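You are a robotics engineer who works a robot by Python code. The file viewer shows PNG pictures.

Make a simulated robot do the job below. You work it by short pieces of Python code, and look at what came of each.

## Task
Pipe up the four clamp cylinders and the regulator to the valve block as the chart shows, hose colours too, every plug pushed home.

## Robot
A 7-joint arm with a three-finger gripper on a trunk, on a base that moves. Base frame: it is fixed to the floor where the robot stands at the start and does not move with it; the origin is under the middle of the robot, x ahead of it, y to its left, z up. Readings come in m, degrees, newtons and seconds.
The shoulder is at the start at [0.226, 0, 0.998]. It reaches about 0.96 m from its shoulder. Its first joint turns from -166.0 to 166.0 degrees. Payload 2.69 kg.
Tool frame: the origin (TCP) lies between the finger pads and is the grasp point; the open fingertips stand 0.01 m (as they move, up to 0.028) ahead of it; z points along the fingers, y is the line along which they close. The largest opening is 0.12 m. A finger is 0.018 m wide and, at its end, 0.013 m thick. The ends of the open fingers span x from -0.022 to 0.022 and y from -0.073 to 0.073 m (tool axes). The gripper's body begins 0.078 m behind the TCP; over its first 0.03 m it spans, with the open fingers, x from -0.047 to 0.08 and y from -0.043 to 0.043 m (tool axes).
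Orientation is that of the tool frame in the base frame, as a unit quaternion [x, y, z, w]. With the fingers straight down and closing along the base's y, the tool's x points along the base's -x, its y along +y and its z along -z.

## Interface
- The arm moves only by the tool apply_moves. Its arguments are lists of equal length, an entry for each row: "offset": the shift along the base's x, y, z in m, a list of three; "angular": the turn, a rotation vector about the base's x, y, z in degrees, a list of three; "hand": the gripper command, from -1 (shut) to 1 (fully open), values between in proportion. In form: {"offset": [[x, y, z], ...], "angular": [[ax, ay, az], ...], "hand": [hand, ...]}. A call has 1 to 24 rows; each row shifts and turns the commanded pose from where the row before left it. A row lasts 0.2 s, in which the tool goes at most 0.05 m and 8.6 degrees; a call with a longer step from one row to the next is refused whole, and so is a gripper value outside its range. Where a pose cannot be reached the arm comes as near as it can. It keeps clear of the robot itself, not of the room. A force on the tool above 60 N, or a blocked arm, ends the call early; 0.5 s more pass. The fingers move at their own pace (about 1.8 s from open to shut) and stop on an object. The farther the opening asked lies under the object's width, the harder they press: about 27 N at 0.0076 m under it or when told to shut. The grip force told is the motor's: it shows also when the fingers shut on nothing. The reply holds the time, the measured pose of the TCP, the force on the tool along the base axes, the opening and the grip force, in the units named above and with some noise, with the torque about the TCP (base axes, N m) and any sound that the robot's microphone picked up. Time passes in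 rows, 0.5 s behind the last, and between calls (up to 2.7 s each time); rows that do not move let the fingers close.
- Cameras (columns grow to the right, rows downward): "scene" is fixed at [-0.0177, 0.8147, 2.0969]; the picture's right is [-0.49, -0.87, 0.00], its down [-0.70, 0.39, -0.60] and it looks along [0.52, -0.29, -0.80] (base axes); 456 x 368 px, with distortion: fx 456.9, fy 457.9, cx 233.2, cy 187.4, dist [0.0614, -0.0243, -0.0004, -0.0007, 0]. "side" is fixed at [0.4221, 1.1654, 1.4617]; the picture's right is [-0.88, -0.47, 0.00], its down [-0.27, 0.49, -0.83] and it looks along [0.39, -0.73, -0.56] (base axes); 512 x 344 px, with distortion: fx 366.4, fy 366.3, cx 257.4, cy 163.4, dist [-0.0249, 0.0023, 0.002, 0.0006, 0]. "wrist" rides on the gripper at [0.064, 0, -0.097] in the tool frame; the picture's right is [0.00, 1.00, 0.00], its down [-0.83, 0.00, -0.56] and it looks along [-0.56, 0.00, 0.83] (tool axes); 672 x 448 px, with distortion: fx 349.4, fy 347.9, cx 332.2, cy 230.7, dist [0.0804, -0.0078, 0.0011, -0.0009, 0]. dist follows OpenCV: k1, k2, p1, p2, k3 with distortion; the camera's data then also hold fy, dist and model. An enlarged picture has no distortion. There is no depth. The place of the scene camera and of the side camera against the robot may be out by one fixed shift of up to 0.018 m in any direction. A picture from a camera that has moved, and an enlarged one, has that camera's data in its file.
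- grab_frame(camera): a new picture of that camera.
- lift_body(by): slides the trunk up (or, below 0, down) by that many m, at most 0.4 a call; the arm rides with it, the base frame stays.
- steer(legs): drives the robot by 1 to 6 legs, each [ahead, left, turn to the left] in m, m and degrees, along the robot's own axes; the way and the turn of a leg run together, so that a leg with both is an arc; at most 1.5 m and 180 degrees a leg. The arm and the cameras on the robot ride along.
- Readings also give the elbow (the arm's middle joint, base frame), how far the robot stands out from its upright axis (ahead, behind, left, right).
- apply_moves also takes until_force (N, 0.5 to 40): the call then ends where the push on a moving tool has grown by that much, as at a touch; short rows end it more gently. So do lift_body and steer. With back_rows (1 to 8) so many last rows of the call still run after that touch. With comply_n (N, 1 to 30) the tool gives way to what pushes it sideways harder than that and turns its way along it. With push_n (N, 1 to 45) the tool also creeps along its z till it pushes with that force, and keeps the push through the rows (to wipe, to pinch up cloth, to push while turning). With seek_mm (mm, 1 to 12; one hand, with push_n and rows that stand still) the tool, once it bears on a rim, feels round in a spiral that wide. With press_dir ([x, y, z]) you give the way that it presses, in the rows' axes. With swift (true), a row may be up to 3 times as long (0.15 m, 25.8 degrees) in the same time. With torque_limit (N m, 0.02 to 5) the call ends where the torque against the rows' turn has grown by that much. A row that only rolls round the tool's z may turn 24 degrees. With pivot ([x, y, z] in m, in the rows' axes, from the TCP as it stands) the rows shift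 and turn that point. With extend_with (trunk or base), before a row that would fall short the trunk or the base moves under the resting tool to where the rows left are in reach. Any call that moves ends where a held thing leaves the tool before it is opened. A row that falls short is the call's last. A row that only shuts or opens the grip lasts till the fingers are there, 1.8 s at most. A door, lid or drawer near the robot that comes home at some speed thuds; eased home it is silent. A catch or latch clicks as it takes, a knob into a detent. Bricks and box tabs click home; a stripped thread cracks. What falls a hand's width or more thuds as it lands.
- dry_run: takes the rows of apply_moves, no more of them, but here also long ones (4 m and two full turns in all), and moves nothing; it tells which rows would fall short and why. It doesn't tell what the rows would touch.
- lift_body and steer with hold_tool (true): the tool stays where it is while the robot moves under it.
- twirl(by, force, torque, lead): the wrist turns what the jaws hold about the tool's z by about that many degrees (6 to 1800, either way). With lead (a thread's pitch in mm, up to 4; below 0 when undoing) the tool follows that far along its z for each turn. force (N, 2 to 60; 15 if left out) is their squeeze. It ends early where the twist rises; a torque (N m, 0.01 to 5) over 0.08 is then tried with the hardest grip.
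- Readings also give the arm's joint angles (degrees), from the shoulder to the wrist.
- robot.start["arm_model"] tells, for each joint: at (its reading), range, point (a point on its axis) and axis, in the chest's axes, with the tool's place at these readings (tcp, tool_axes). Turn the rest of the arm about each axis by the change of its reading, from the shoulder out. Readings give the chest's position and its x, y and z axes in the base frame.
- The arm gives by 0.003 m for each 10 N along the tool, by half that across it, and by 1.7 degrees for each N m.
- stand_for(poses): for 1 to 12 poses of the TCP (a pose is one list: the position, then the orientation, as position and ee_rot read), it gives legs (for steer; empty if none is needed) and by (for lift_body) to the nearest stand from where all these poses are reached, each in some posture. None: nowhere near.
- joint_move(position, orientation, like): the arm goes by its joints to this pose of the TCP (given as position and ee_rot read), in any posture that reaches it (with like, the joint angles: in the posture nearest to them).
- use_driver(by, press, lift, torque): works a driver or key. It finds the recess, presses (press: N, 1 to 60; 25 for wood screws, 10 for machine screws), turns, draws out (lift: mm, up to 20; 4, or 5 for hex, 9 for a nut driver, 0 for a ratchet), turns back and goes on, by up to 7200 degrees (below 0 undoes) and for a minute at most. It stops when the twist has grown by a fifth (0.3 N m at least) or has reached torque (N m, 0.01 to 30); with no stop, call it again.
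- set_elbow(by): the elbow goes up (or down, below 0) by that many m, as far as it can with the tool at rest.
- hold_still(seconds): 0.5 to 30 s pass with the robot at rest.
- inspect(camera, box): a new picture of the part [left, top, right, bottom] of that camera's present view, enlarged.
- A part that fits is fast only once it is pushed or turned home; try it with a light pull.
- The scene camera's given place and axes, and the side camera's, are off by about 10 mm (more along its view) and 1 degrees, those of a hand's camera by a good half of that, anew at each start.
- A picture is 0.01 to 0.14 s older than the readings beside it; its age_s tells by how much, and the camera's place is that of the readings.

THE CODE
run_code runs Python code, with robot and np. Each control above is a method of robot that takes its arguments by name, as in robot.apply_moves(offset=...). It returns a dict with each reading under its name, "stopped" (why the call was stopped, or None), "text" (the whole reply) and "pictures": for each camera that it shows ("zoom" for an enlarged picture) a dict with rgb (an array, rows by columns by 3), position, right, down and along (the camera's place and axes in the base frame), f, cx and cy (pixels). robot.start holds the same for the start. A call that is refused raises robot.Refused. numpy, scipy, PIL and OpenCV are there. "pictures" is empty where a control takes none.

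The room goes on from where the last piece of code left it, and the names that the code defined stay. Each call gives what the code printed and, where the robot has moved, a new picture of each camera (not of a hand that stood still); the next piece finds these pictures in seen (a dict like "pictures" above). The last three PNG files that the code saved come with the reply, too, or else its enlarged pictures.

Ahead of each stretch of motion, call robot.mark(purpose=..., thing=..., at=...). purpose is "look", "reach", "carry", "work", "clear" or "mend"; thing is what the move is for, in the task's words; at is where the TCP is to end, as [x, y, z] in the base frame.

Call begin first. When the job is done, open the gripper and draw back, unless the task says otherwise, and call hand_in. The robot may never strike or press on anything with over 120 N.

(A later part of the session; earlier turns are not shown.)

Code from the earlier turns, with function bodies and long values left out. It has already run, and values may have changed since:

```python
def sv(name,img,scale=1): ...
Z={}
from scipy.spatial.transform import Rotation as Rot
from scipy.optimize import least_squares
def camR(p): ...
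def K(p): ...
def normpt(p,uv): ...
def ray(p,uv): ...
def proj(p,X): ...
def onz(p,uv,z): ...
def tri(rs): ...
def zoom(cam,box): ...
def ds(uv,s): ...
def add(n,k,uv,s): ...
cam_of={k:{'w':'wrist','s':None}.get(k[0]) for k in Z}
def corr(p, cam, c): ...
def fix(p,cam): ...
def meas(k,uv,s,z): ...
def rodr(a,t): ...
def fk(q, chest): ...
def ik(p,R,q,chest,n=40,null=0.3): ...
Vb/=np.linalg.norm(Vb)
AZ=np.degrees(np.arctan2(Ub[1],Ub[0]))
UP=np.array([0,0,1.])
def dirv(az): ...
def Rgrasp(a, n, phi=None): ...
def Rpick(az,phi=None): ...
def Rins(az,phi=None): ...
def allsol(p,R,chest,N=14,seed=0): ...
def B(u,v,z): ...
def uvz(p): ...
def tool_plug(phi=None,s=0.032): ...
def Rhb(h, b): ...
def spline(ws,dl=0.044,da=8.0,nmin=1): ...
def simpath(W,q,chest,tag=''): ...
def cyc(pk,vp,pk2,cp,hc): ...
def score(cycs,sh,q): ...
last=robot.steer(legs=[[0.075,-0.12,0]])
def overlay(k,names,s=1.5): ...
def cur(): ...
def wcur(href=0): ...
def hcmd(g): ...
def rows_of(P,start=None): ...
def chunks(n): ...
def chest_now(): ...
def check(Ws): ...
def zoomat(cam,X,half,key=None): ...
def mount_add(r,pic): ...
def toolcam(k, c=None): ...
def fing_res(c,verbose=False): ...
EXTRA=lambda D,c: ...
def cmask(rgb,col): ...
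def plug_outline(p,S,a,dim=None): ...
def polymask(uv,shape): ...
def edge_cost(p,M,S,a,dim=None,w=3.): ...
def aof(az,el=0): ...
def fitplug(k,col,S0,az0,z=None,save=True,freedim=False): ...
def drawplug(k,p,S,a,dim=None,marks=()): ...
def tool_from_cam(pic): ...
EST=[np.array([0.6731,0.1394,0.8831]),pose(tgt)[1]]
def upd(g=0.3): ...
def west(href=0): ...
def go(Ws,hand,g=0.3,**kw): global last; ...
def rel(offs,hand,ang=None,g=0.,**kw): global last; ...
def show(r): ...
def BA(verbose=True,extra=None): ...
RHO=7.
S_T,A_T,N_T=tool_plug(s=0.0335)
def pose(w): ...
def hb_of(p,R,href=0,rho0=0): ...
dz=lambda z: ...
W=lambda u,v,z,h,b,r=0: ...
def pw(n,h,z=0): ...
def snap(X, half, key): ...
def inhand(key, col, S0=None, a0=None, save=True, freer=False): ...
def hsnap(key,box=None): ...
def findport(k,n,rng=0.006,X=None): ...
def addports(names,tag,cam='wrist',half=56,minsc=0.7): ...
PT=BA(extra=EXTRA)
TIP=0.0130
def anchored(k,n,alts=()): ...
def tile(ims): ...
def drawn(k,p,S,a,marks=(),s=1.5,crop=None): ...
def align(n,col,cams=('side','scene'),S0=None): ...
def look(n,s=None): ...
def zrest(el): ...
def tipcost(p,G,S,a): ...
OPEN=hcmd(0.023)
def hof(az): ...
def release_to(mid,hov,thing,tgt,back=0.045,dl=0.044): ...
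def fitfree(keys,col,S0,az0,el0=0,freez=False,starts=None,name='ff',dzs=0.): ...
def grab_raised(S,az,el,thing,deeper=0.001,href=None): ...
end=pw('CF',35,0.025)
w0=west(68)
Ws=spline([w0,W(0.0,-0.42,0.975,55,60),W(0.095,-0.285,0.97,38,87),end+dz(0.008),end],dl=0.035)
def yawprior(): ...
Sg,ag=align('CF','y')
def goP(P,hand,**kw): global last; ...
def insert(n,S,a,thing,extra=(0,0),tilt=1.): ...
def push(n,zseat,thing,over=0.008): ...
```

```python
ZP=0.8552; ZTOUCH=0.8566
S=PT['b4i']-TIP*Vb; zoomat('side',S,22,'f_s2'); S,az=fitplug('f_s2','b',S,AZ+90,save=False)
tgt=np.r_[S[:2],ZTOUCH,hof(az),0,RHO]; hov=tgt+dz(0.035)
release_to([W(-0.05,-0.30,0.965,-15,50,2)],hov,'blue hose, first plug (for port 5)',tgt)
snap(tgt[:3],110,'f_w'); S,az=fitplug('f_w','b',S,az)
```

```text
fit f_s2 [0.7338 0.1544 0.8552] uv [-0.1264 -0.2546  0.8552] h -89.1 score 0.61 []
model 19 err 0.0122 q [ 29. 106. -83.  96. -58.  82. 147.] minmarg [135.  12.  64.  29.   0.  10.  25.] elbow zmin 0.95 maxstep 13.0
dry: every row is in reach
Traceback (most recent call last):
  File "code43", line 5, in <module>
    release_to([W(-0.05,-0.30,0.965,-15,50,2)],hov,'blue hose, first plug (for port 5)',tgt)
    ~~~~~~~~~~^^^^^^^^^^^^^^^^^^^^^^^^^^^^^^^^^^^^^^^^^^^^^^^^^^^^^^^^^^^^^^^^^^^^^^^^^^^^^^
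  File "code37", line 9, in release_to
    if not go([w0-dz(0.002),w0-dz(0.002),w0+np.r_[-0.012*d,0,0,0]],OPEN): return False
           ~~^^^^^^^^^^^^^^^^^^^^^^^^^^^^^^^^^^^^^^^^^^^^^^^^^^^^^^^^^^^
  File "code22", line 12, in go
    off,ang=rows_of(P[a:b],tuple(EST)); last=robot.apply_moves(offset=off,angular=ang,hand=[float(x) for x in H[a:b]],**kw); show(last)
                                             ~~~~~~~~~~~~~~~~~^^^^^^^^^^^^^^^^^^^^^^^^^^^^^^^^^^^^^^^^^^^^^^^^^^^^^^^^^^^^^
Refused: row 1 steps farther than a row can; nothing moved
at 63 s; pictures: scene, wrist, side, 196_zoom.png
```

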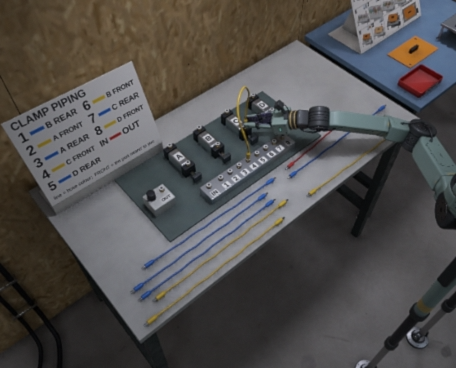

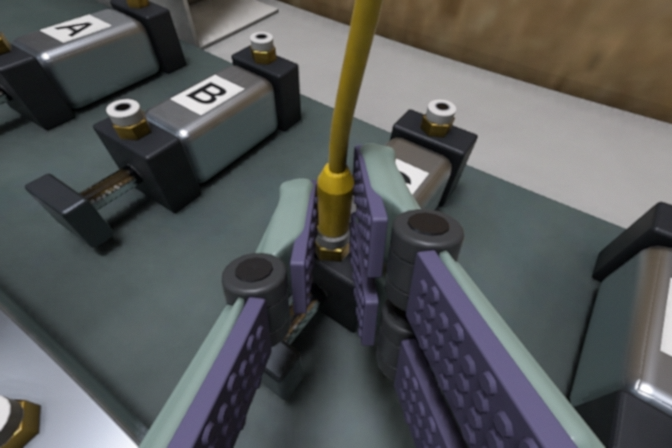

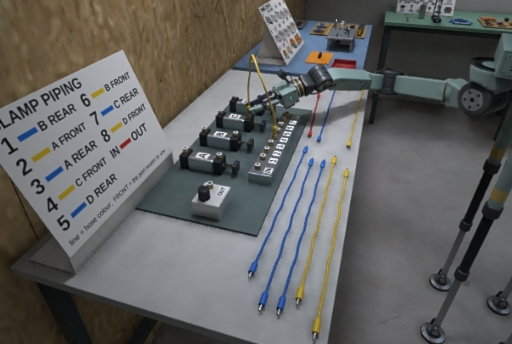

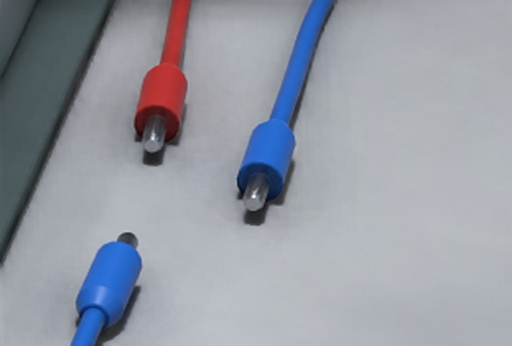

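```python
def hb_of(p,R,href=0,rho0=0):
    f=lambda x: Rot.from_matrix(pose([0,0,0,x[0],x[1],x[2]])[1]@R.T).as_rotvec()
    a=R@A_T; y=R[:,1]; h=np.degrees(np.arctan2(-y[0],y[1]))-AZ
    if Rhb(h,0)[:,1]@y<0: h+=180
    h=(h-href+180)%360-180+href; b=np.degrees(np.arctan2(-a[2],-a@dirv(AZ+h))); wgt=1. if abs(b-90)<35 else 1e-5
    s=least_squares(lambda x: np.r_[f(x),(x[2]-rho0)*wgt],[h,b,0]); return np.r_[p+R@S_T,s.x]
def release_to(mid,hov,thing,tgt,back=0.045,dl=0.044,dry=False):
    w0=west(mid[0][3] if mid else hov[3]); d=dirv(AZ+w0[3]); w0=w0+np.r_[-0.012*d+[0,0,-0.001],0,0,0]
    w1=w0+np.r_[-(back-.012)*d+[0,0,0.012],0,0,0]
    Ws=spline([w0,w1]+list(mid)+[hov],dl=dl,da=7.6); check(Ws)
    if dry: return
    robot.mark(purpose='clear',thing='seated plug: let go and draw back',at=pose(w1)[0].round(3).tolist())
    r=rel([[0,0,-.002],[0,0,0],-0.012*d+[0,0,.001]],OPEN)
    if r['stopped']: return False
    robot.mark(purpose='reach',thing=thing,at=pose(tgt)[0].round(3).tolist())
    return go(Ws,OPEN)
print(west(0))
release_to([W(-0.05,-0.30,0.965,-15,50,2)],hov,'blue hose, first plug (for port 5)',tgt)
snap(tgt[:3],110,'f_w'); S,az=fitplug('f_w','b',S,az)
```

```text
[ 9.69485928e-01  1.93575653e-01  9.20340379e-01  3.49635720e+01
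  9.10549899e+01 -6.71672217e-06]
model 22 err 0.0000 q [ 29. 105. -83.  96. -59.  83. 148.] minmarg [122.  11.  64.  26.  32.   9.  24.] elbow zmin 0.93 maxstep 12.0
dry: every row is in reach
{'stopped': None, 'time': 64.0, 'position': [0.9419, 0.1678, 0.9413], 'contact_force': [0.4, -0.4, -0.1], 'ft_torque': [0.03, -0.03, -0.02], 'finger_gap': 0.0228, 'gripper_force': 0.1, 'joint angles': [35.4, 76.8, -77.2, 103.6, -132.0, 38.9, 30.9], 'elbow': [0.6094, -0.2954, 0.9235]}
  meas-cmd mm [-0.4  1.5  0.7]
{'stopped': None, 'time': 68.9, 'position': [0.7412, 0.134, 0.9192], 'contact_force': [-0.7, 0.3, -0.2], 'ft_torque': [-0.01, 0.0, 0.04], 'finger_gap': 0.0228, 'gripper_force': 0.1, 'joint angles': [27.9, 99.1, -77.7, 95.6, -63.7, 88.2, 150.9], 'elbow': [0.6292, -0.2541, 1.0666]}
  meas-cmd mm [-0.2  0.2  1.6] deg [ 0.12  0.27 -0.26]
fit f_w [0.7333 0.1539 0.8552] uv [-0.127  -0.2551  0.8552] h -89.0 score 0.59 []
at 69 s; pictures: scene, wrist, side, f_w.png
```

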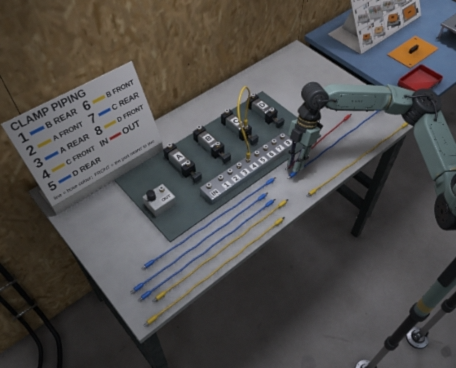

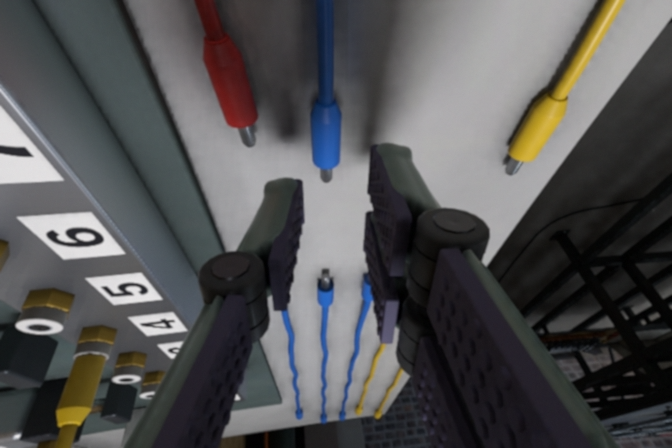

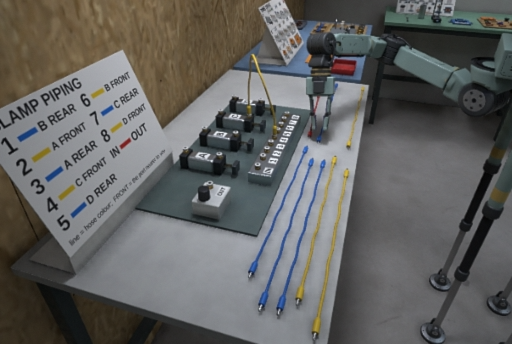

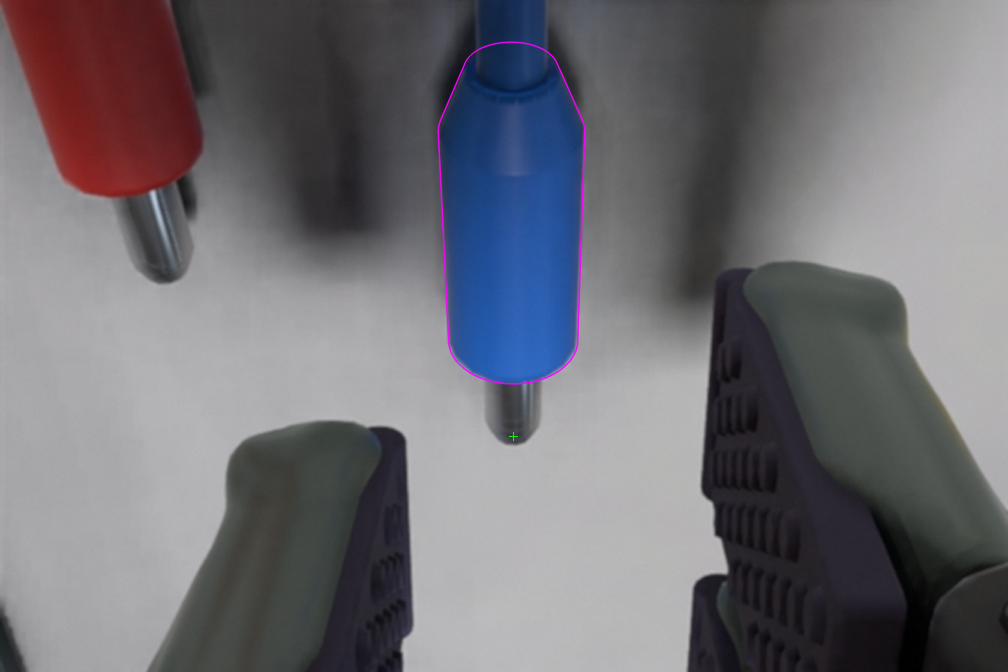

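```python
def grab_flat(S,az,thing,col,bias=0.,rho=None):
    global last
    h=hof(az); tgt=np.r_[S[:2]+0.0008*dirv(az)[:2],ZTOUCH,h,0,RHO if rho is None else rho]; tgt[:3]+=bias*dirv(az+90)
    robot.mark(purpose='reach',thing=thing,at=pose(tgt)[0].round(3).tolist())
    go([tgt+dz(z) for z in (0.02,0.009,0.004)],OPEN)
    zs=np.arange(0.003,-0.0051,-0.001); off=[[0,0,-0.001]]*len(zs)+[[0,0,-0.0006],[0,0,0],[0,0,0],[0,0,0],[0,0,0]]
    last=robot.apply_moves(offset=off,angular=[[0,0,0]]*len(off),hand=[OPEN]*len(zs)+[hcmd(.017),-1,-1,-1,-1],until_force=4.5,back_rows=5); show(last)
    zt=pose(tgt)[0][2]; d=last['position'][2]-zt; print('  touch height vs expected mm %.1f'%(d*1e3)); EST[0][2]=zt+0.5*d-0.0005
    hsnap('ih'); inhand('ih',col); return abs(d)<0.003 and 0.0122<last['finger_gap']<0.014
grab_flat(S,az,'blue hose, first plug (for port 5)','b')
```

```text
{'stopped': None, 'time': 69.7, 'position': [0.7423, 0.1341, 0.8856], 'contact_force': [0.5, 0.1, 0.2], 'ft_torque': [0.0, 0.01, -0.03], 'finger_gap': 0.0233, 'gripper_force': 0.0, 'joint angles': [28.3, 96.2, -79.8, 97.3, -66.5, 86.4, 150.3], 'elbow': [0.6334, -0.2588, 1.0445]}
  meas-cmd mm [ 1.5  0.1 -1. ] deg [0.16 0.34 0.22]
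{'stopped': None, 'time': 73.7, 'position': [0.7392, 0.1341, 0.8825], 'contact_force': [-2.1, -0.3, 2.5], 'ft_torque': [-0.04, 0.06, -0.03], 'finger_gap': 0.0128, 'gripper_force': 26.8, 'joint angles': [28.3, 96.0, -80.2, 97.4, -66.6, 86.1, 150.3], 'elbow': [0.6309, -0.2565, 1.0432]}
  >> mean force: [-1.55, -0.42, 2.7] | a touch in row 8; it went on from row 10
  touch height vs expected mm -0.1
in hand: along,y,n (mm), pitch,yaw [ 1.1  -0.29  1.54 -0.56  0.9 ] score 0.30
at 74 s; pictures: scene, wrist, side, ih.png
```

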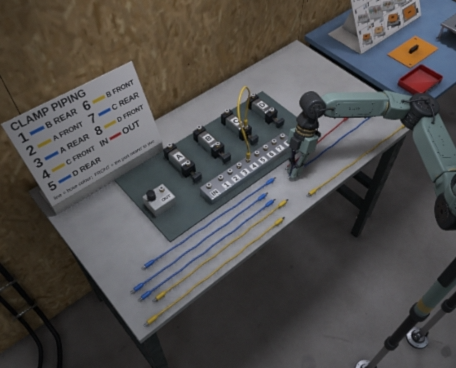

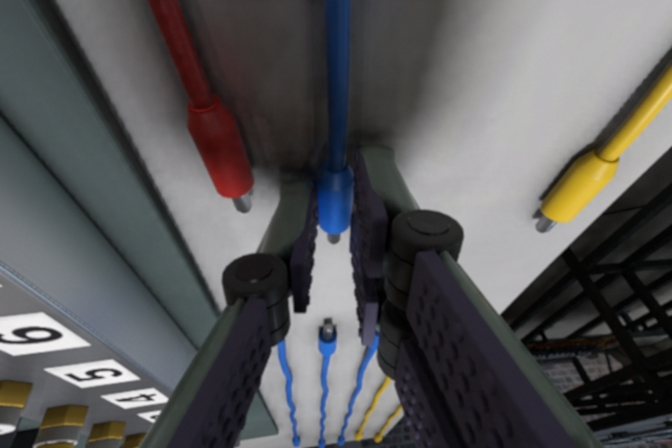

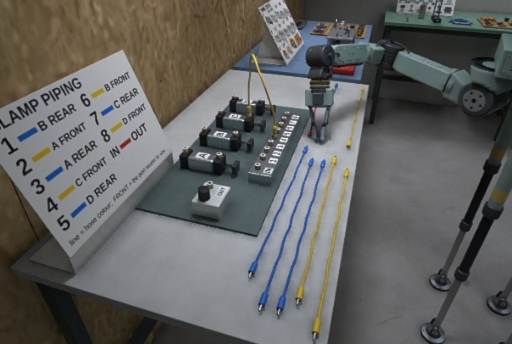

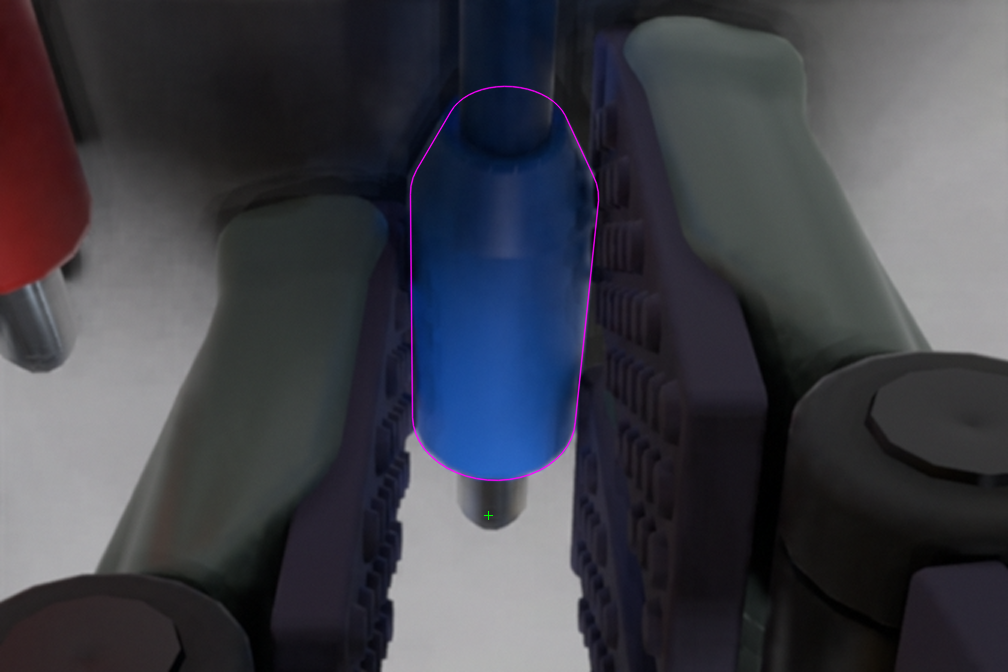

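```python
def cmask(rgb,col):
    f=rgb.astype(float); R_,G_,B_=f[...,0],f[...,1],f[...,2]; s=f.sum(2)+25
    if col=='y': return np.clip(((np.minimum(R_,G_*1.15)-B_)/s-0.07)/0.2,0,1)
    if col=='b': return np.clip((np.minimum(G_-R_,(B_-G_)*.8)/s-0.015)/0.10,0,1)
    return np.clip(((R_-np.maximum(G_,B_))/s-0.06)/0.22,0,1)
def to_valve(n,thing,href,side=-1,h=0):
    robot.mark(purpose='carry',thing=thing+' to valve port '+n,at=pose(pw(n,h))[0].round(3).tolist())
    w0=west(href); end=pw(n,h,0.025); u,v,_=uvz(PT[n]); v0=uvz(w0[:3])[1]
    Ws=spline([w0,w0+[0,0,.03,0,2,-1],W(-0.06,v+0.15*(v0-v),0.95,h+0.17*(w0[3]-h),75),end+dz(0.008),end],dl=0.035,da=7.8); Ws=np.r_[[w0+dz(0.005)],Ws]; check(Ws)
    return go(Ws,-1)
if to_valve('p5','blue hose, plug',-90): Sg,ag=align('p5','b')
```

```text
model 19 err 0.0000 q [  16.  108.  -97.  120. -148.   86.  104.] minmarg [135.   6.  50.  27.  16.   9.  22.] elbow zmin 1.05 maxstep 10.0
dry: every row is in reach
{'stopped': None, 'time': 78.0, 'position': [0.8248, 0.2128, 0.9494], 'contact_force': [-0.7, -0.1, -0.6], 'ft_torque': [0.03, 0.0, 0.01], 'finger_gap': 0.0128, 'gripper_force': 27.0, 'joint angles': [15.8, 108.6, -96.5, 119.6, -148.0, 85.6, 103.6], 'elbow': [0.6405, -0.1794, 1.1112]}
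  meas-cmd mm [-0.1 -0.8  0.1] deg [-0.28  0.02 -0.16]
  anchor al_wrist p5 shift mm [-0.4  0.3 -0.2] sc 1.18
  anchor al_side p5 shift mm [ 0.6  0.3 -0. ] sc 1.41
  anchor al_scene p5 shift mm [ 0.3  0.6 -0.1] sc 1.46
in hand along,y,n mm / pitch,yaw [-0.71 -0.07  0.78  0.63 -0.09] scores [np.float64(0.36), np.float64(0.23), np.float64(0.13)]
tip - hole: n 0.5 y -0.1 z 12.5 mm; lean n 0.6 y 0.2 deg
at 81 s; pictures: scene, wrist, side, al.png
```

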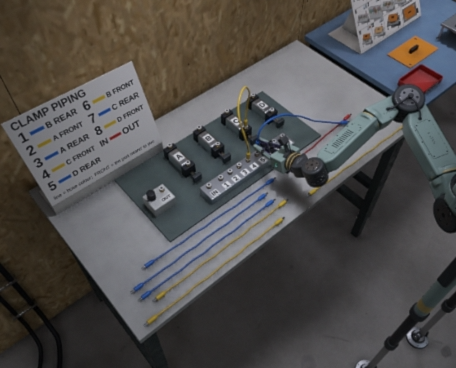

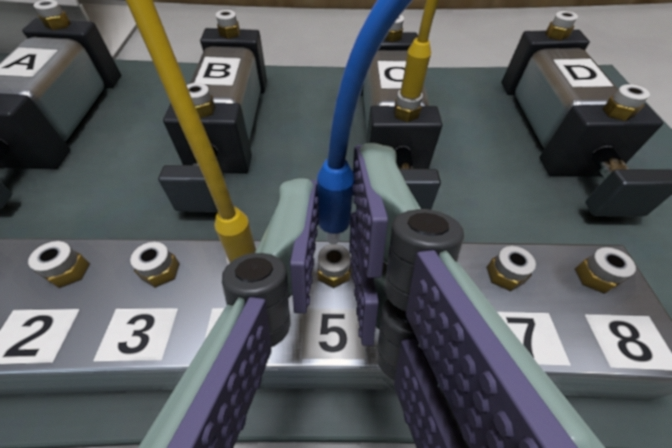

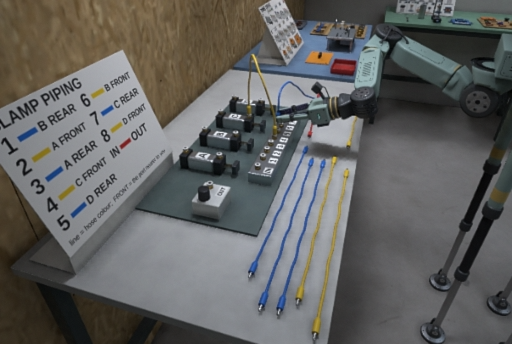

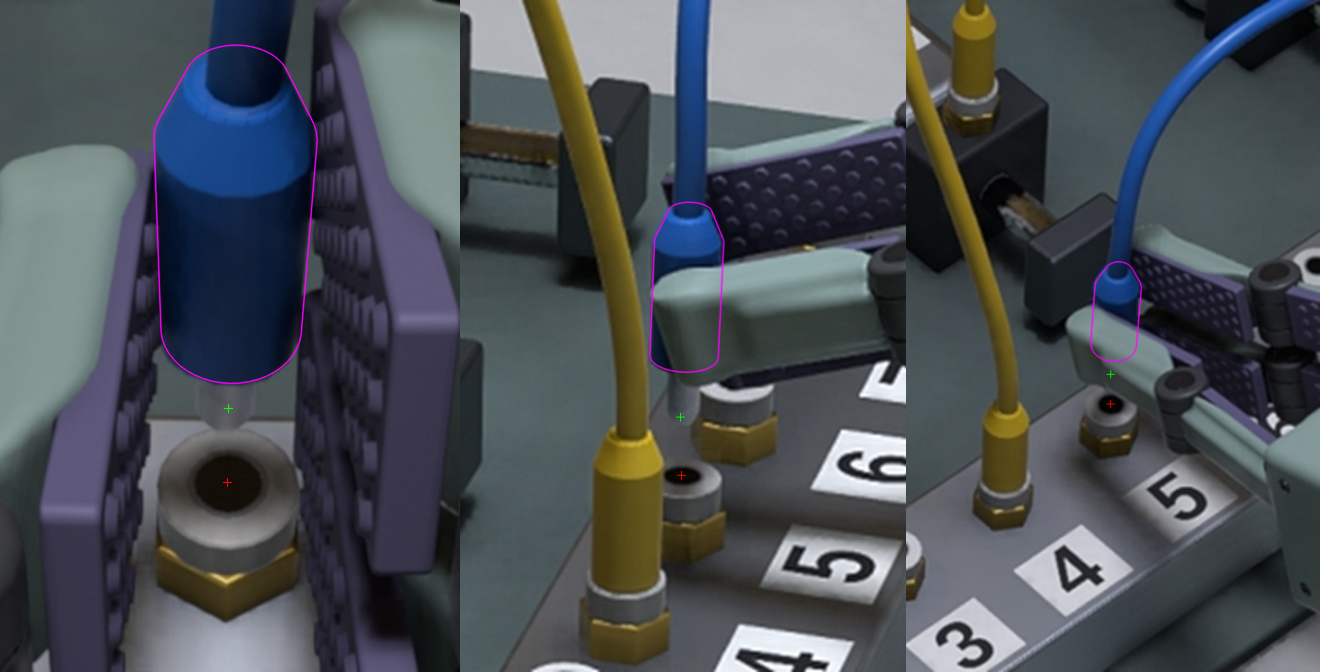

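```python
ok=insert('p5',Sg,ag,'blue hose plug',extra=(0.6,0.1),tilt=0.3)
zoomat('side',B(-.1,-.5,.88),70,'f_s'); sv('f_s.png',Z['f_s']['rgb'],2); zoomat('scene',B(-.1,-.55,.86),60,'f_c'); sv('f_c.png',Z['f_c']['rgb'],2); 
import os; os.utime('look.png')
```

```text
{'stopped': None, 'time': 83.8, 'position': [0.8243, 0.2125, 0.9295], 'contact_force': [-1.2, 0.6, 4.3], 'ft_torque': [0.06, -0.07, 0.0], 'finger_gap': 0.0128, 'gripper_force': 27.3, 'joint angles': [15.4, 106.9, -98.7, 119.9, -150.7, 86.0, 105.1], 'elbow': [0.647, -0.1766, 1.099]}
  to go mm 5.5
{'stopped': None, 'time': 85.6, 'position': [0.8244, 0.2122, 0.9234], 'contact_force': [-0.7, 0.1, 15.2], 'ft_torque': [0.07, -0.32, 0.02], 'finger_gap': 0.0128, 'gripper_force': 26.7, 'joint angles': [14.9, 106.1, -99.9, 120.0, -152.7, 86.5, 106.0], 'elbow': [0.644, -0.1767, 1.0945]}
  >> heard: snap
  meas-cmd mm [-0.7 -1.   7.4]
  to go mm -0.6 SNAP
{'stopped': None, 'time': 86.7, 'position': [0.8233, 0.212, 0.9247], 'contact_force': [-1.8, 1.0, -2.0], 'ft_torque': [0.05, 0.07, 0.04], 'finger_gap': 0.0128, 'gripper_force': 26.7, 'joint angles': [15.3, 106.3, -99.0, 119.8, -150.9, 86.0, 105.0], 'elbow': [0.6459, -0.1765, 1.0943]}
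  >> mean force: [-0.98, 1.24, -2.36]
  meas-cmd mm [-1.8 -1.2 -1.9]
at 87 s; pictures: scene, wrist, side, f_s.png, f_c.png, look.png
```

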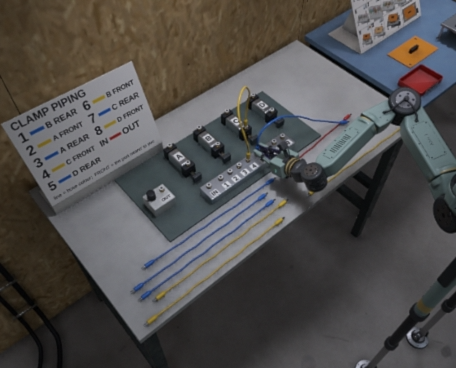

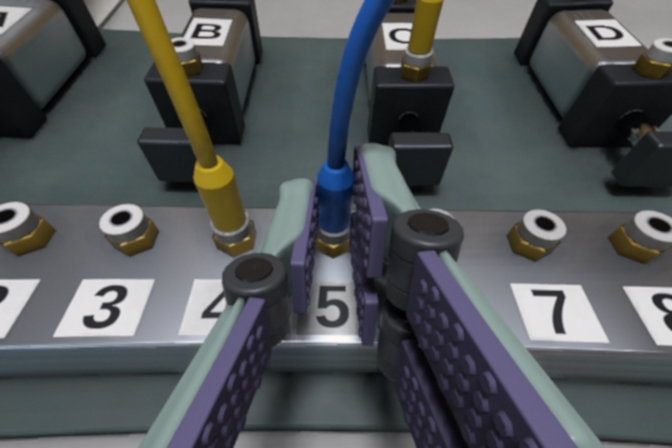

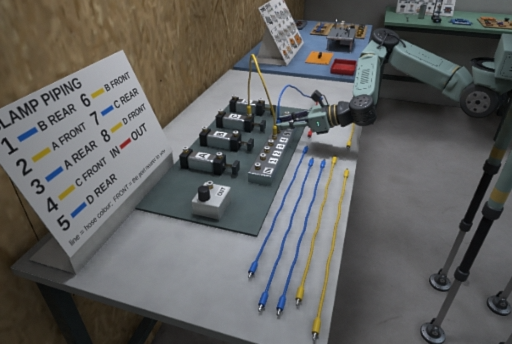

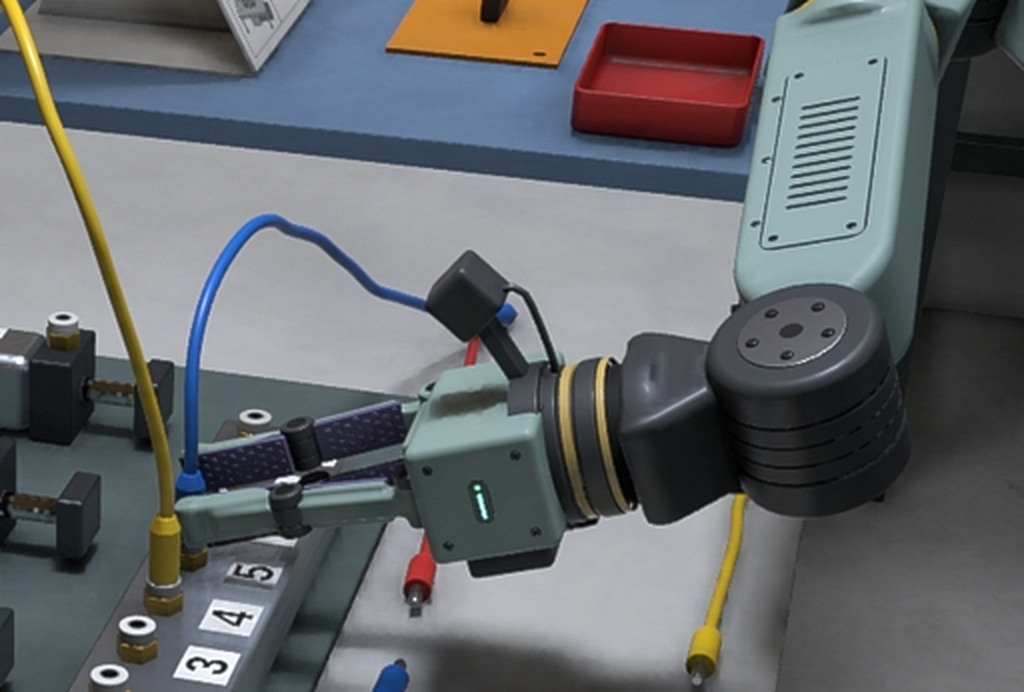

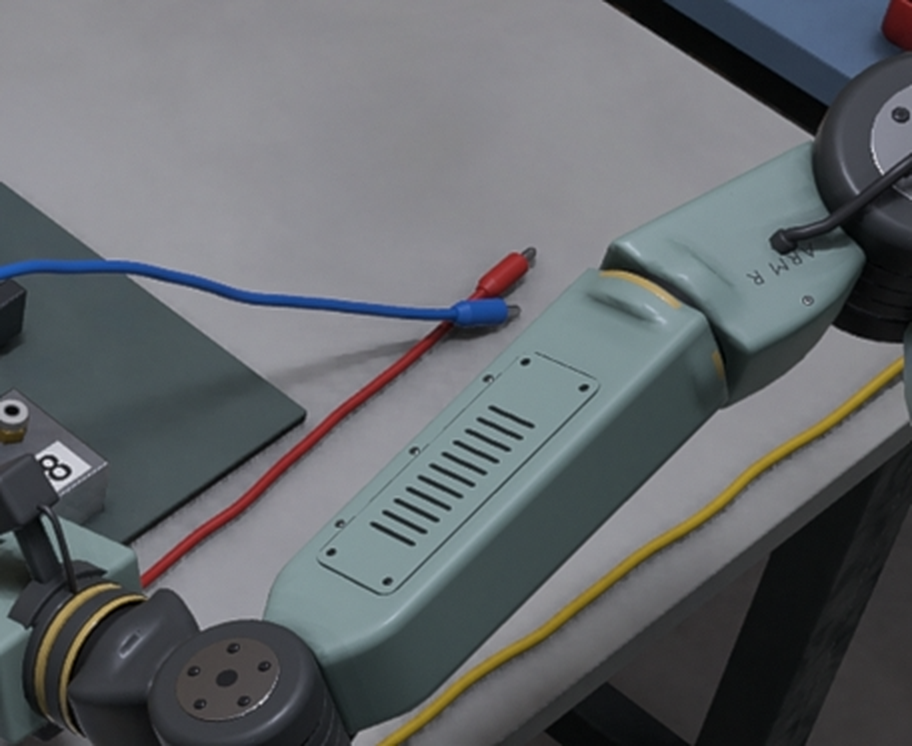

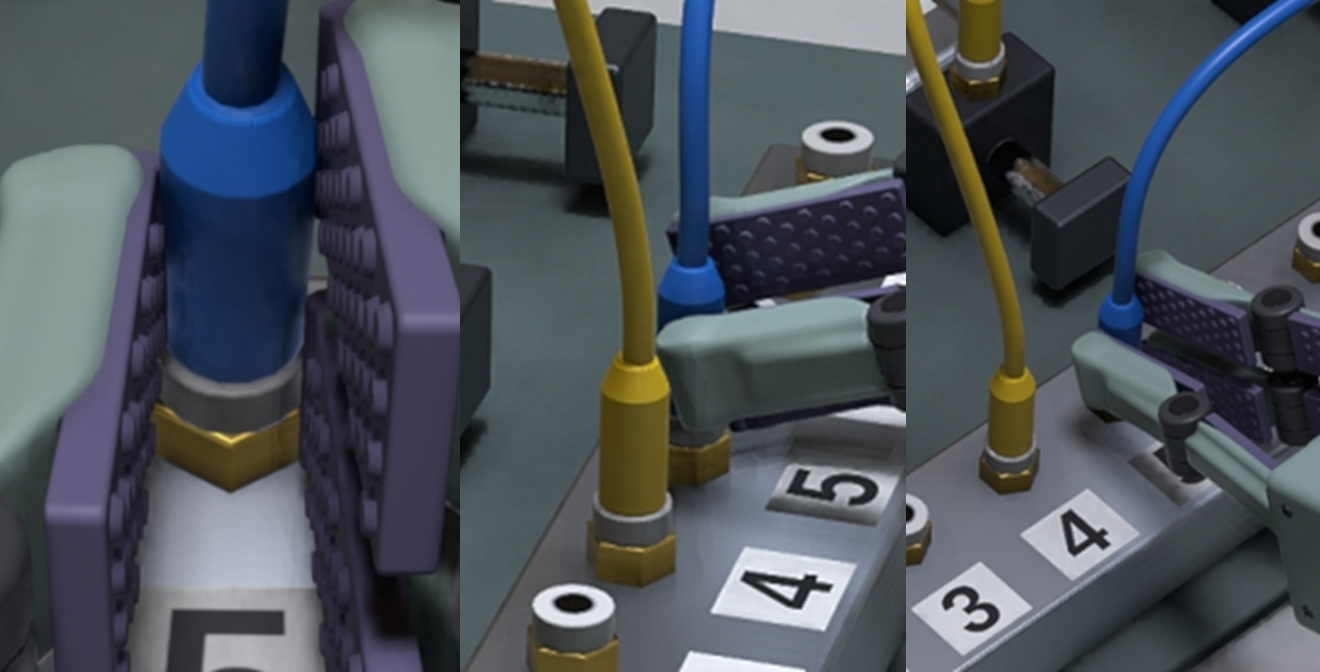

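```python
S=meas('f_c',(506,312),2,0.856); Rr=meas('f_c',(453,314),2,0.866); az=np.degrees(np.arctan2(*(S-Rr)[1::-1]))
zoomat('scene',S,26,'f_c2'); S,az,el=fitfree(['f_c2'],'b',S,az,starts=[(az,e) for e in (10,20,30)])
Sr,azr=fitplug('f_c2','r',PT['ro']+TIP*Vb,AZ-80,save=False)
a=dirv(az); l=dirv(az+90)
for t in (0,.012,.024,.03,.05,.07): X=Sr-t*dirv(azr); print(t,'along %.1f left %.1f'%((X-S)@a*1e3,(X-S)@l*1e3))
```

```text
plug [ 0.8442 -0.1777  0.8554] uvz [-0.0803 -0.6015  0.8554] h 74.4 el 20.2 above rest 0.0 mm shifts [] scores [0.36]
fit f_c2 [ 0.8668 -0.2082  0.8552] uv [-0.0639 -0.6357  0.8552] h 94.3 score 0.67 []
0 along 28.5 left 25.0
0.012 along 17.2 left 20.9
0.024 along 5.9 left 16.8
0.03 along 0.3 left 14.8
0.05 along -18.5 left 8.0
0.07 along -37.3 left 1.2
at 87 s; pictures: ff.png
```

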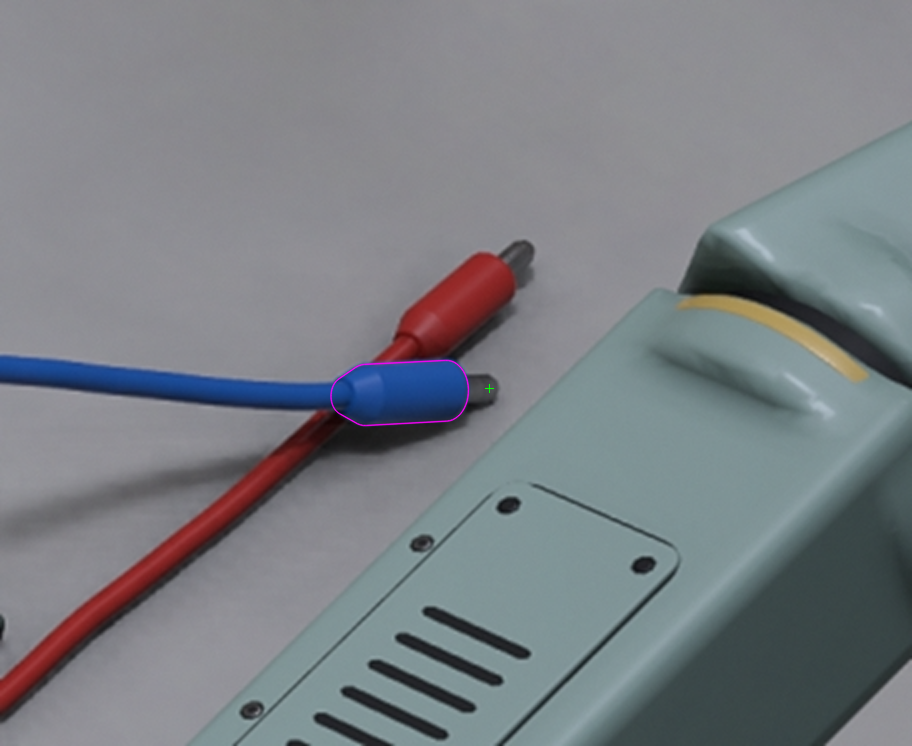

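```python
tgt=np.r_[S,hof(az),el,13]; hov=tgt+dz(0.035)
release_to([W(-0.12,-0.38,0.95,35,55,3)],hov,'blue hose, second plug (for D rear)',tgt)
def refit(S,az,el,col,**kw):
    snap(S,110,'f_w'); zoomat('side',S,22,'f_s2'); zoomat('scene',S,26,'f_c2')
    return fitfree(['f_w','f_s2','f_c2'],col,S,az,el,**kw)
S,az,el=refit(S,az,el,'b')
```

```text
model 14 err 0.0000 q [ 57. 102. -77. 101. -85.  91. -36.] minmarg [107.  15.  51.  11.  16.  23.  64.] elbow zmin 1.07 maxstep 14.0
dry: every row is in reach
{'stopped': None, 'time': 87.8, 'position': [0.8132, 0.2089, 0.9241], 'contact_force': [1.0, 0.6, 0.3], 'ft_torque': [0.02, 0.03, 0.01], 'finger_gap': 0.0229, 'gripper_force': 0.0, 'joint angles': [15.4, 106.5, -99.3, 121.9, -151.3, 87.4, 106.8], 'elbow': [0.6456, -0.1783, 1.0972]}
  meas-cmd mm [-0.1 -2.  -1.5]
{'stopped': None, 'time': 91.0, 'position': [0.8404, -0.1666, 0.9217], 'contact_force': [0.7, -0.1, -0.4], 'ft_torque': [-0.01, 0.03, -0.02], 'finger_gap': 0.0229, 'gripper_force': 0.1, 'joint angles': [57.4, 103.3, -78.4, 100.2, -83.2, 90.1, -36.3], 'elbow': [0.5189, -0.3932, 1.0884]}
  meas-cmd mm [ 1.1 -1.  -0.1] deg [0.44 0.23 0.22]
plug [ 0.8429 -0.1794  0.8553] uvz [-0.082  -0.603   0.8553] h 74.4 el 19.4 above rest 0.0 mm shifts [-1.6  1.5 -2.3 -0.6] scores [0.29, 0.36, 0.36]
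at 91 s; pictures: scene, wrist, side, ff.png
```

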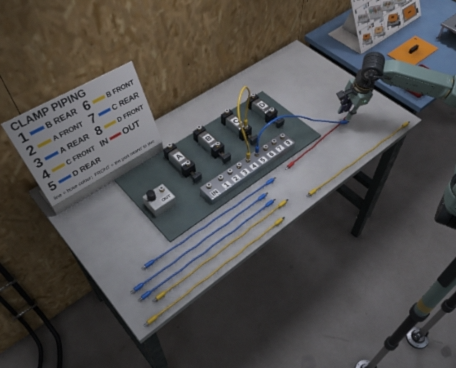

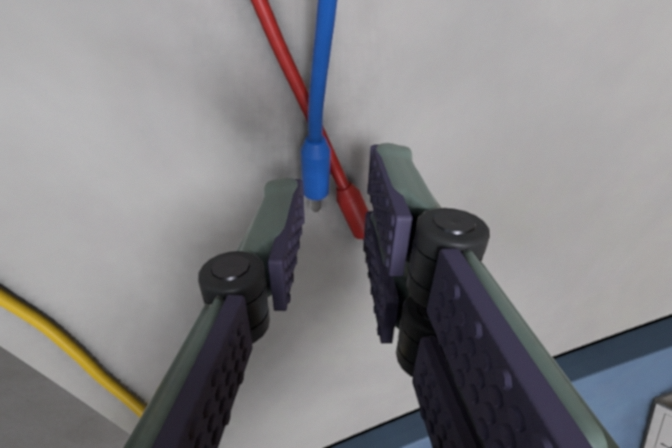

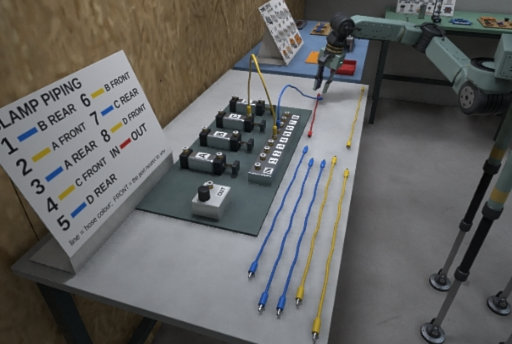

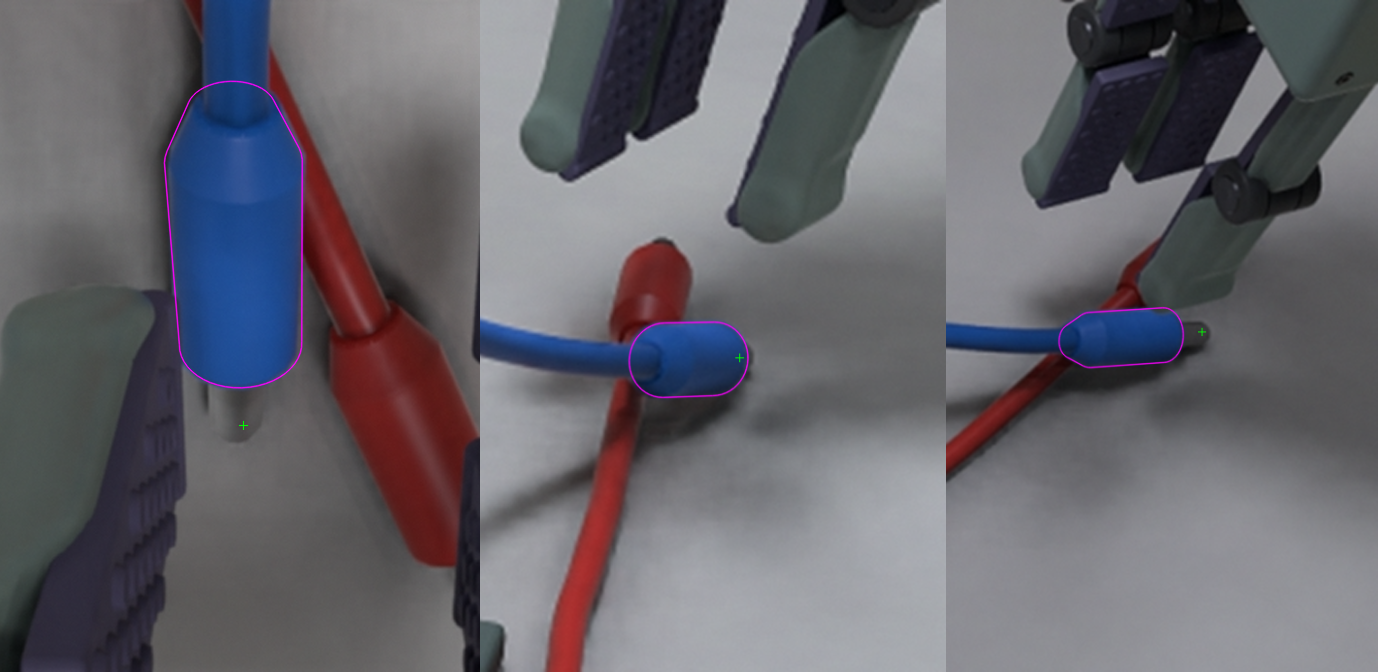

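```python
def grab_raised(S,az,el,thing,col,deeper=0.0007,rho=0,fwd=0.0008):
    h=hof(az); tgt=np.r_[S,h,el,rho]; tgt[:3]+=deeper*(pose(tgt)[1]@N_T)+fwd*aof(az,el)
    robot.mark(purpose='reach',thing=thing,at=pose(tgt)[0].round(3).tolist())
    ok=go([tgt+dz(z) for z in (0.018,0.007,0.001,0,0,0,0,0)],[OPEN]*4+[hcmd(.017),-1,-1,-1])
    hsnap('ih'); inhand('ih',col); return ok
grab_raised(S,az-1.5,el,'blue hose, second plug (for D rear)','b',rho=13)
end=pw('DR',45,0.025); w0=west(73)
Ws=spline([w0,w0+[0,0,.035,0,2,-2],W(0.08,-0.52,0.975,60,60,4),W(0.195,-0.415,0.972,47,87),end+dz(0.008),end],dl=0.035,da=7.8); check(Ws)
```

```text
{'stopped': None, 'time': 93.4, 'position': [0.8382, -0.1679, 0.8858], 'contact_force': [0.0, -0.6, 5.1], 'ft_torque': [-0.1, -0.03, -0.03], 'finger_gap': 0.0132, 'gripper_force': 27.4, 'joint angles': [57.8, 101.8, -81.9, 103.1, -87.0, 87.7, -32.8], 'elbow': [0.5159, -0.3978, 1.0765]}
  >> mean force: [-0.19, -0.94, 4.53]
  meas-cmd mm [-0.3 -0.5  0.2] deg [-0.5  -0.27 -0.19]
in hand: along,y,n (mm), pitch,yaw [ 0.52  0.02  2.47 -0.9  -0.11] score 0.30
model 13 err 0.0000 q [ 28.  80. -65.  62. -73.  45. -39.] minmarg [107.  21.  68.  48.  82.  23. 131.] elbow zmin 0.95 maxstep 7.0
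dry: every row is in reach
at 93 s; pictures: scene, wrist, side, ih.png
```

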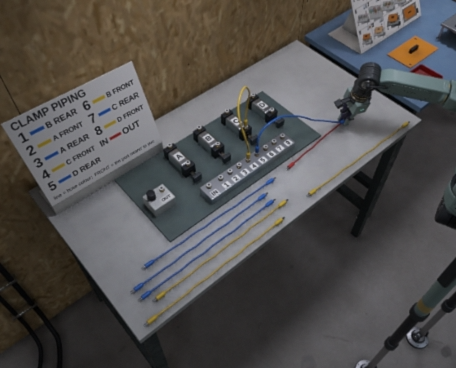

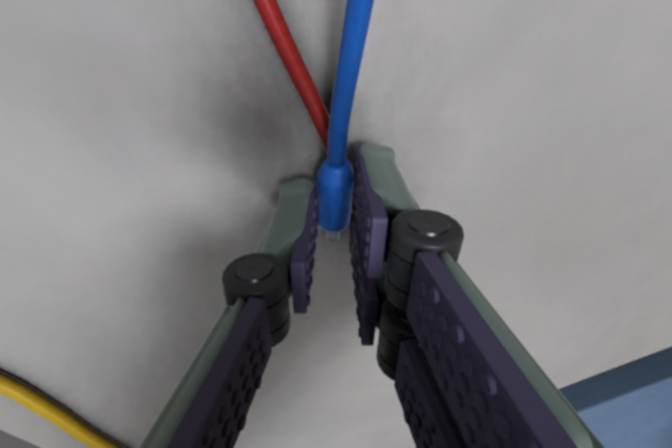

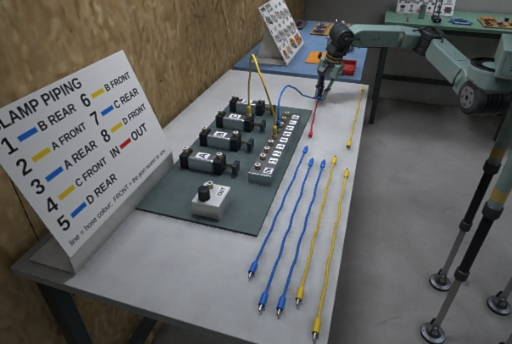

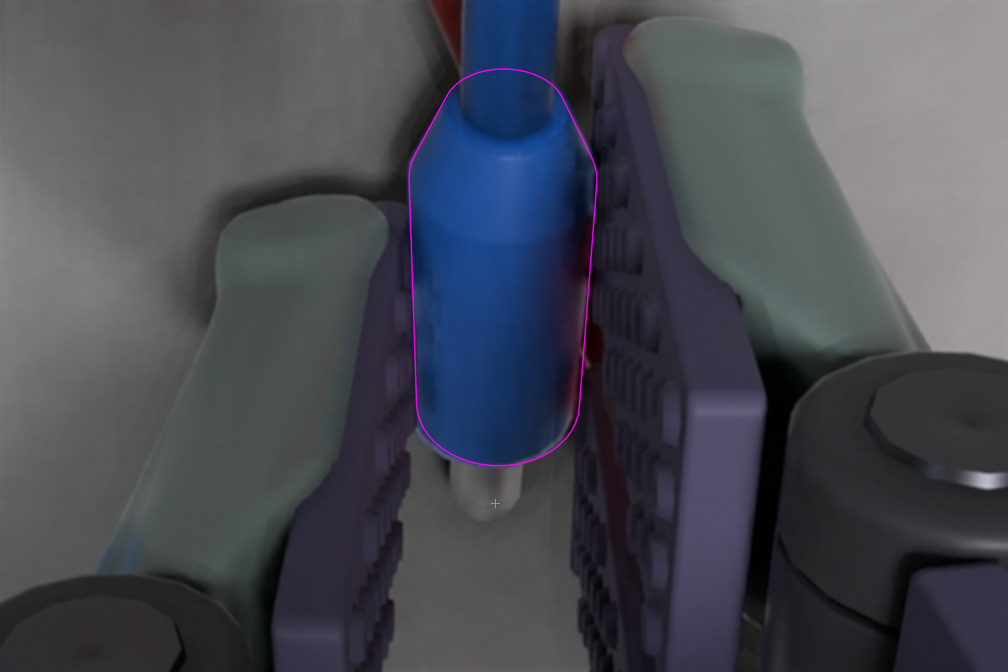

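```python
zoomat('side',S+[0,0,.008],18,'t'); zoomat('scene',S+[0,0,.008],22,'t2')
ims=[]
for k,sh in (('t',(-1.6,1.5)),('t2',(-2.3,-.6))):
    p=fix(Z[k],cam_of[k]); c=p['f']/np.linalg.norm(S-p['position'])/1e3; p['cx']+=sh[0]*c; p['cy']+=sh[1]*c
    ims.append(drawn(k,p,S,aof(az,el),[EST[0]+EST[1]@[x,y,.027] for x,y in ((.022,.0065),(.004,.0065),(-.022,.0065),(.009,-.0065),(-.009,-.0065))],2,crop=340))
sv('t.png',tile(ims))
```

```text
at 93 s; pictures: t.png
```

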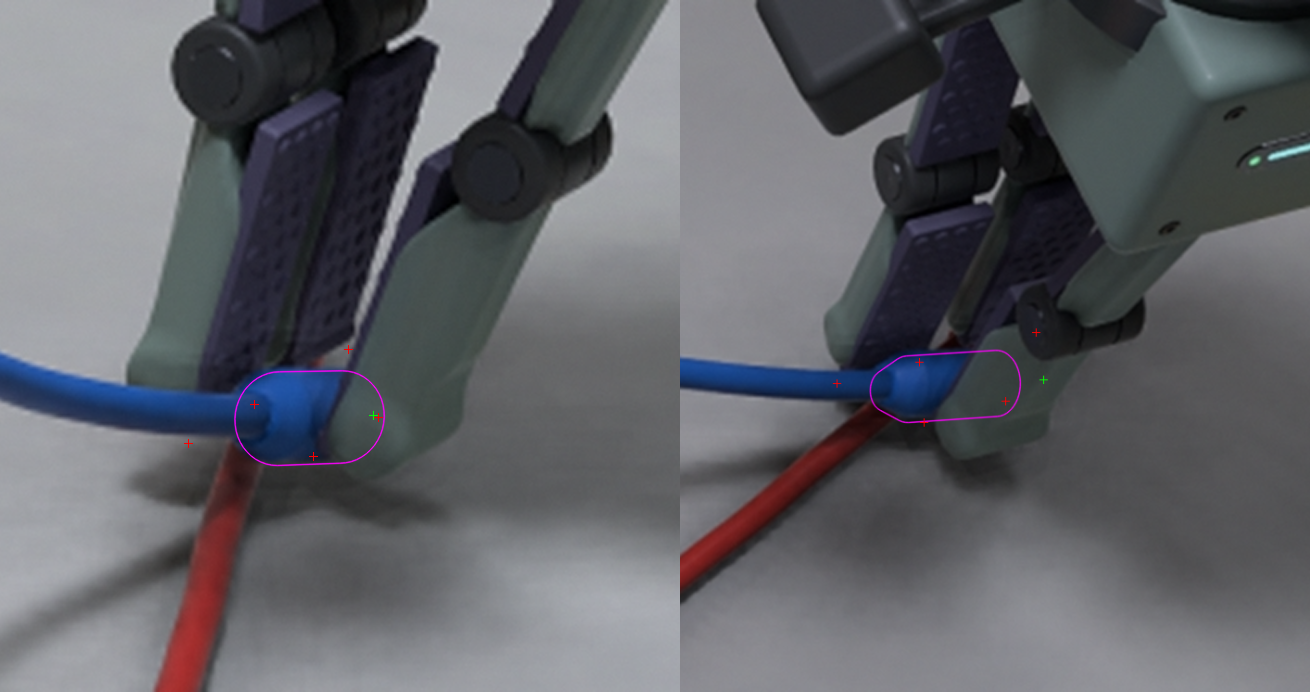

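```python
def pinch_w(S,az,el,b,rho,deeper=0.001,back=0.0185):
    w=np.r_[0,0,0,hof(az),b,rho]; R=pose(w)[1]; G=S-back*aof(az,el); GT=S_T-(back+0.0008)*A_T-deeper*N_T
    w[:3]=G-R@GT+R@S_T; return w
w1=pinch_w(S,az-1.5,el,el-7,13,0.0012); w0=west(73); print(w0,w1)
robot.mark(purpose='mend',thing='blue hose, second plug: deepen the grip',at=pose(w1)[0].round(3).tolist())
go([w0+dz(0.0015),w1+dz(0.001),w1,w1,w1,w1,w1],[hcmd(.019)]*3+[hcmd(.016),-1,-1,-1],g=0.1)
hsnap('ih'); inhand('ih','b')
```

```text
[ 0.84294453 -0.1802265   0.8544659  72.89567653 19.2902507  13.10180803] [ 0.84303427 -0.18061513  0.85614624 72.91946728 12.42911888 13.        ]
{'stopped': None, 'time': 95.4, 'position': [0.8386, -0.1635, 0.886], 'contact_force': [0.6, 0.0, 0.0], 'ft_torque': [0.01, -0.01, -0.03], 'finger_gap': 0.0132, 'gripper_force': 27.0, 'joint angles': [54.3, 104.7, -84.6, 102.5, -88.4, 90.7, -31.2], 'elbow': [0.5343, -0.3818, 1.0927]}
  >> mean force: [-0.14, -0.09, 0.01]
  meas-cmd mm [-0.3  0.8  0.3] deg [-0.07  0.11 -0.19]
in hand: along,y,n (mm), pitch,yaw [ 1.32 -0.15  3.83  5.07  0.36] score 0.27
at 95 s; pictures: scene, wrist, side, ih.png
```

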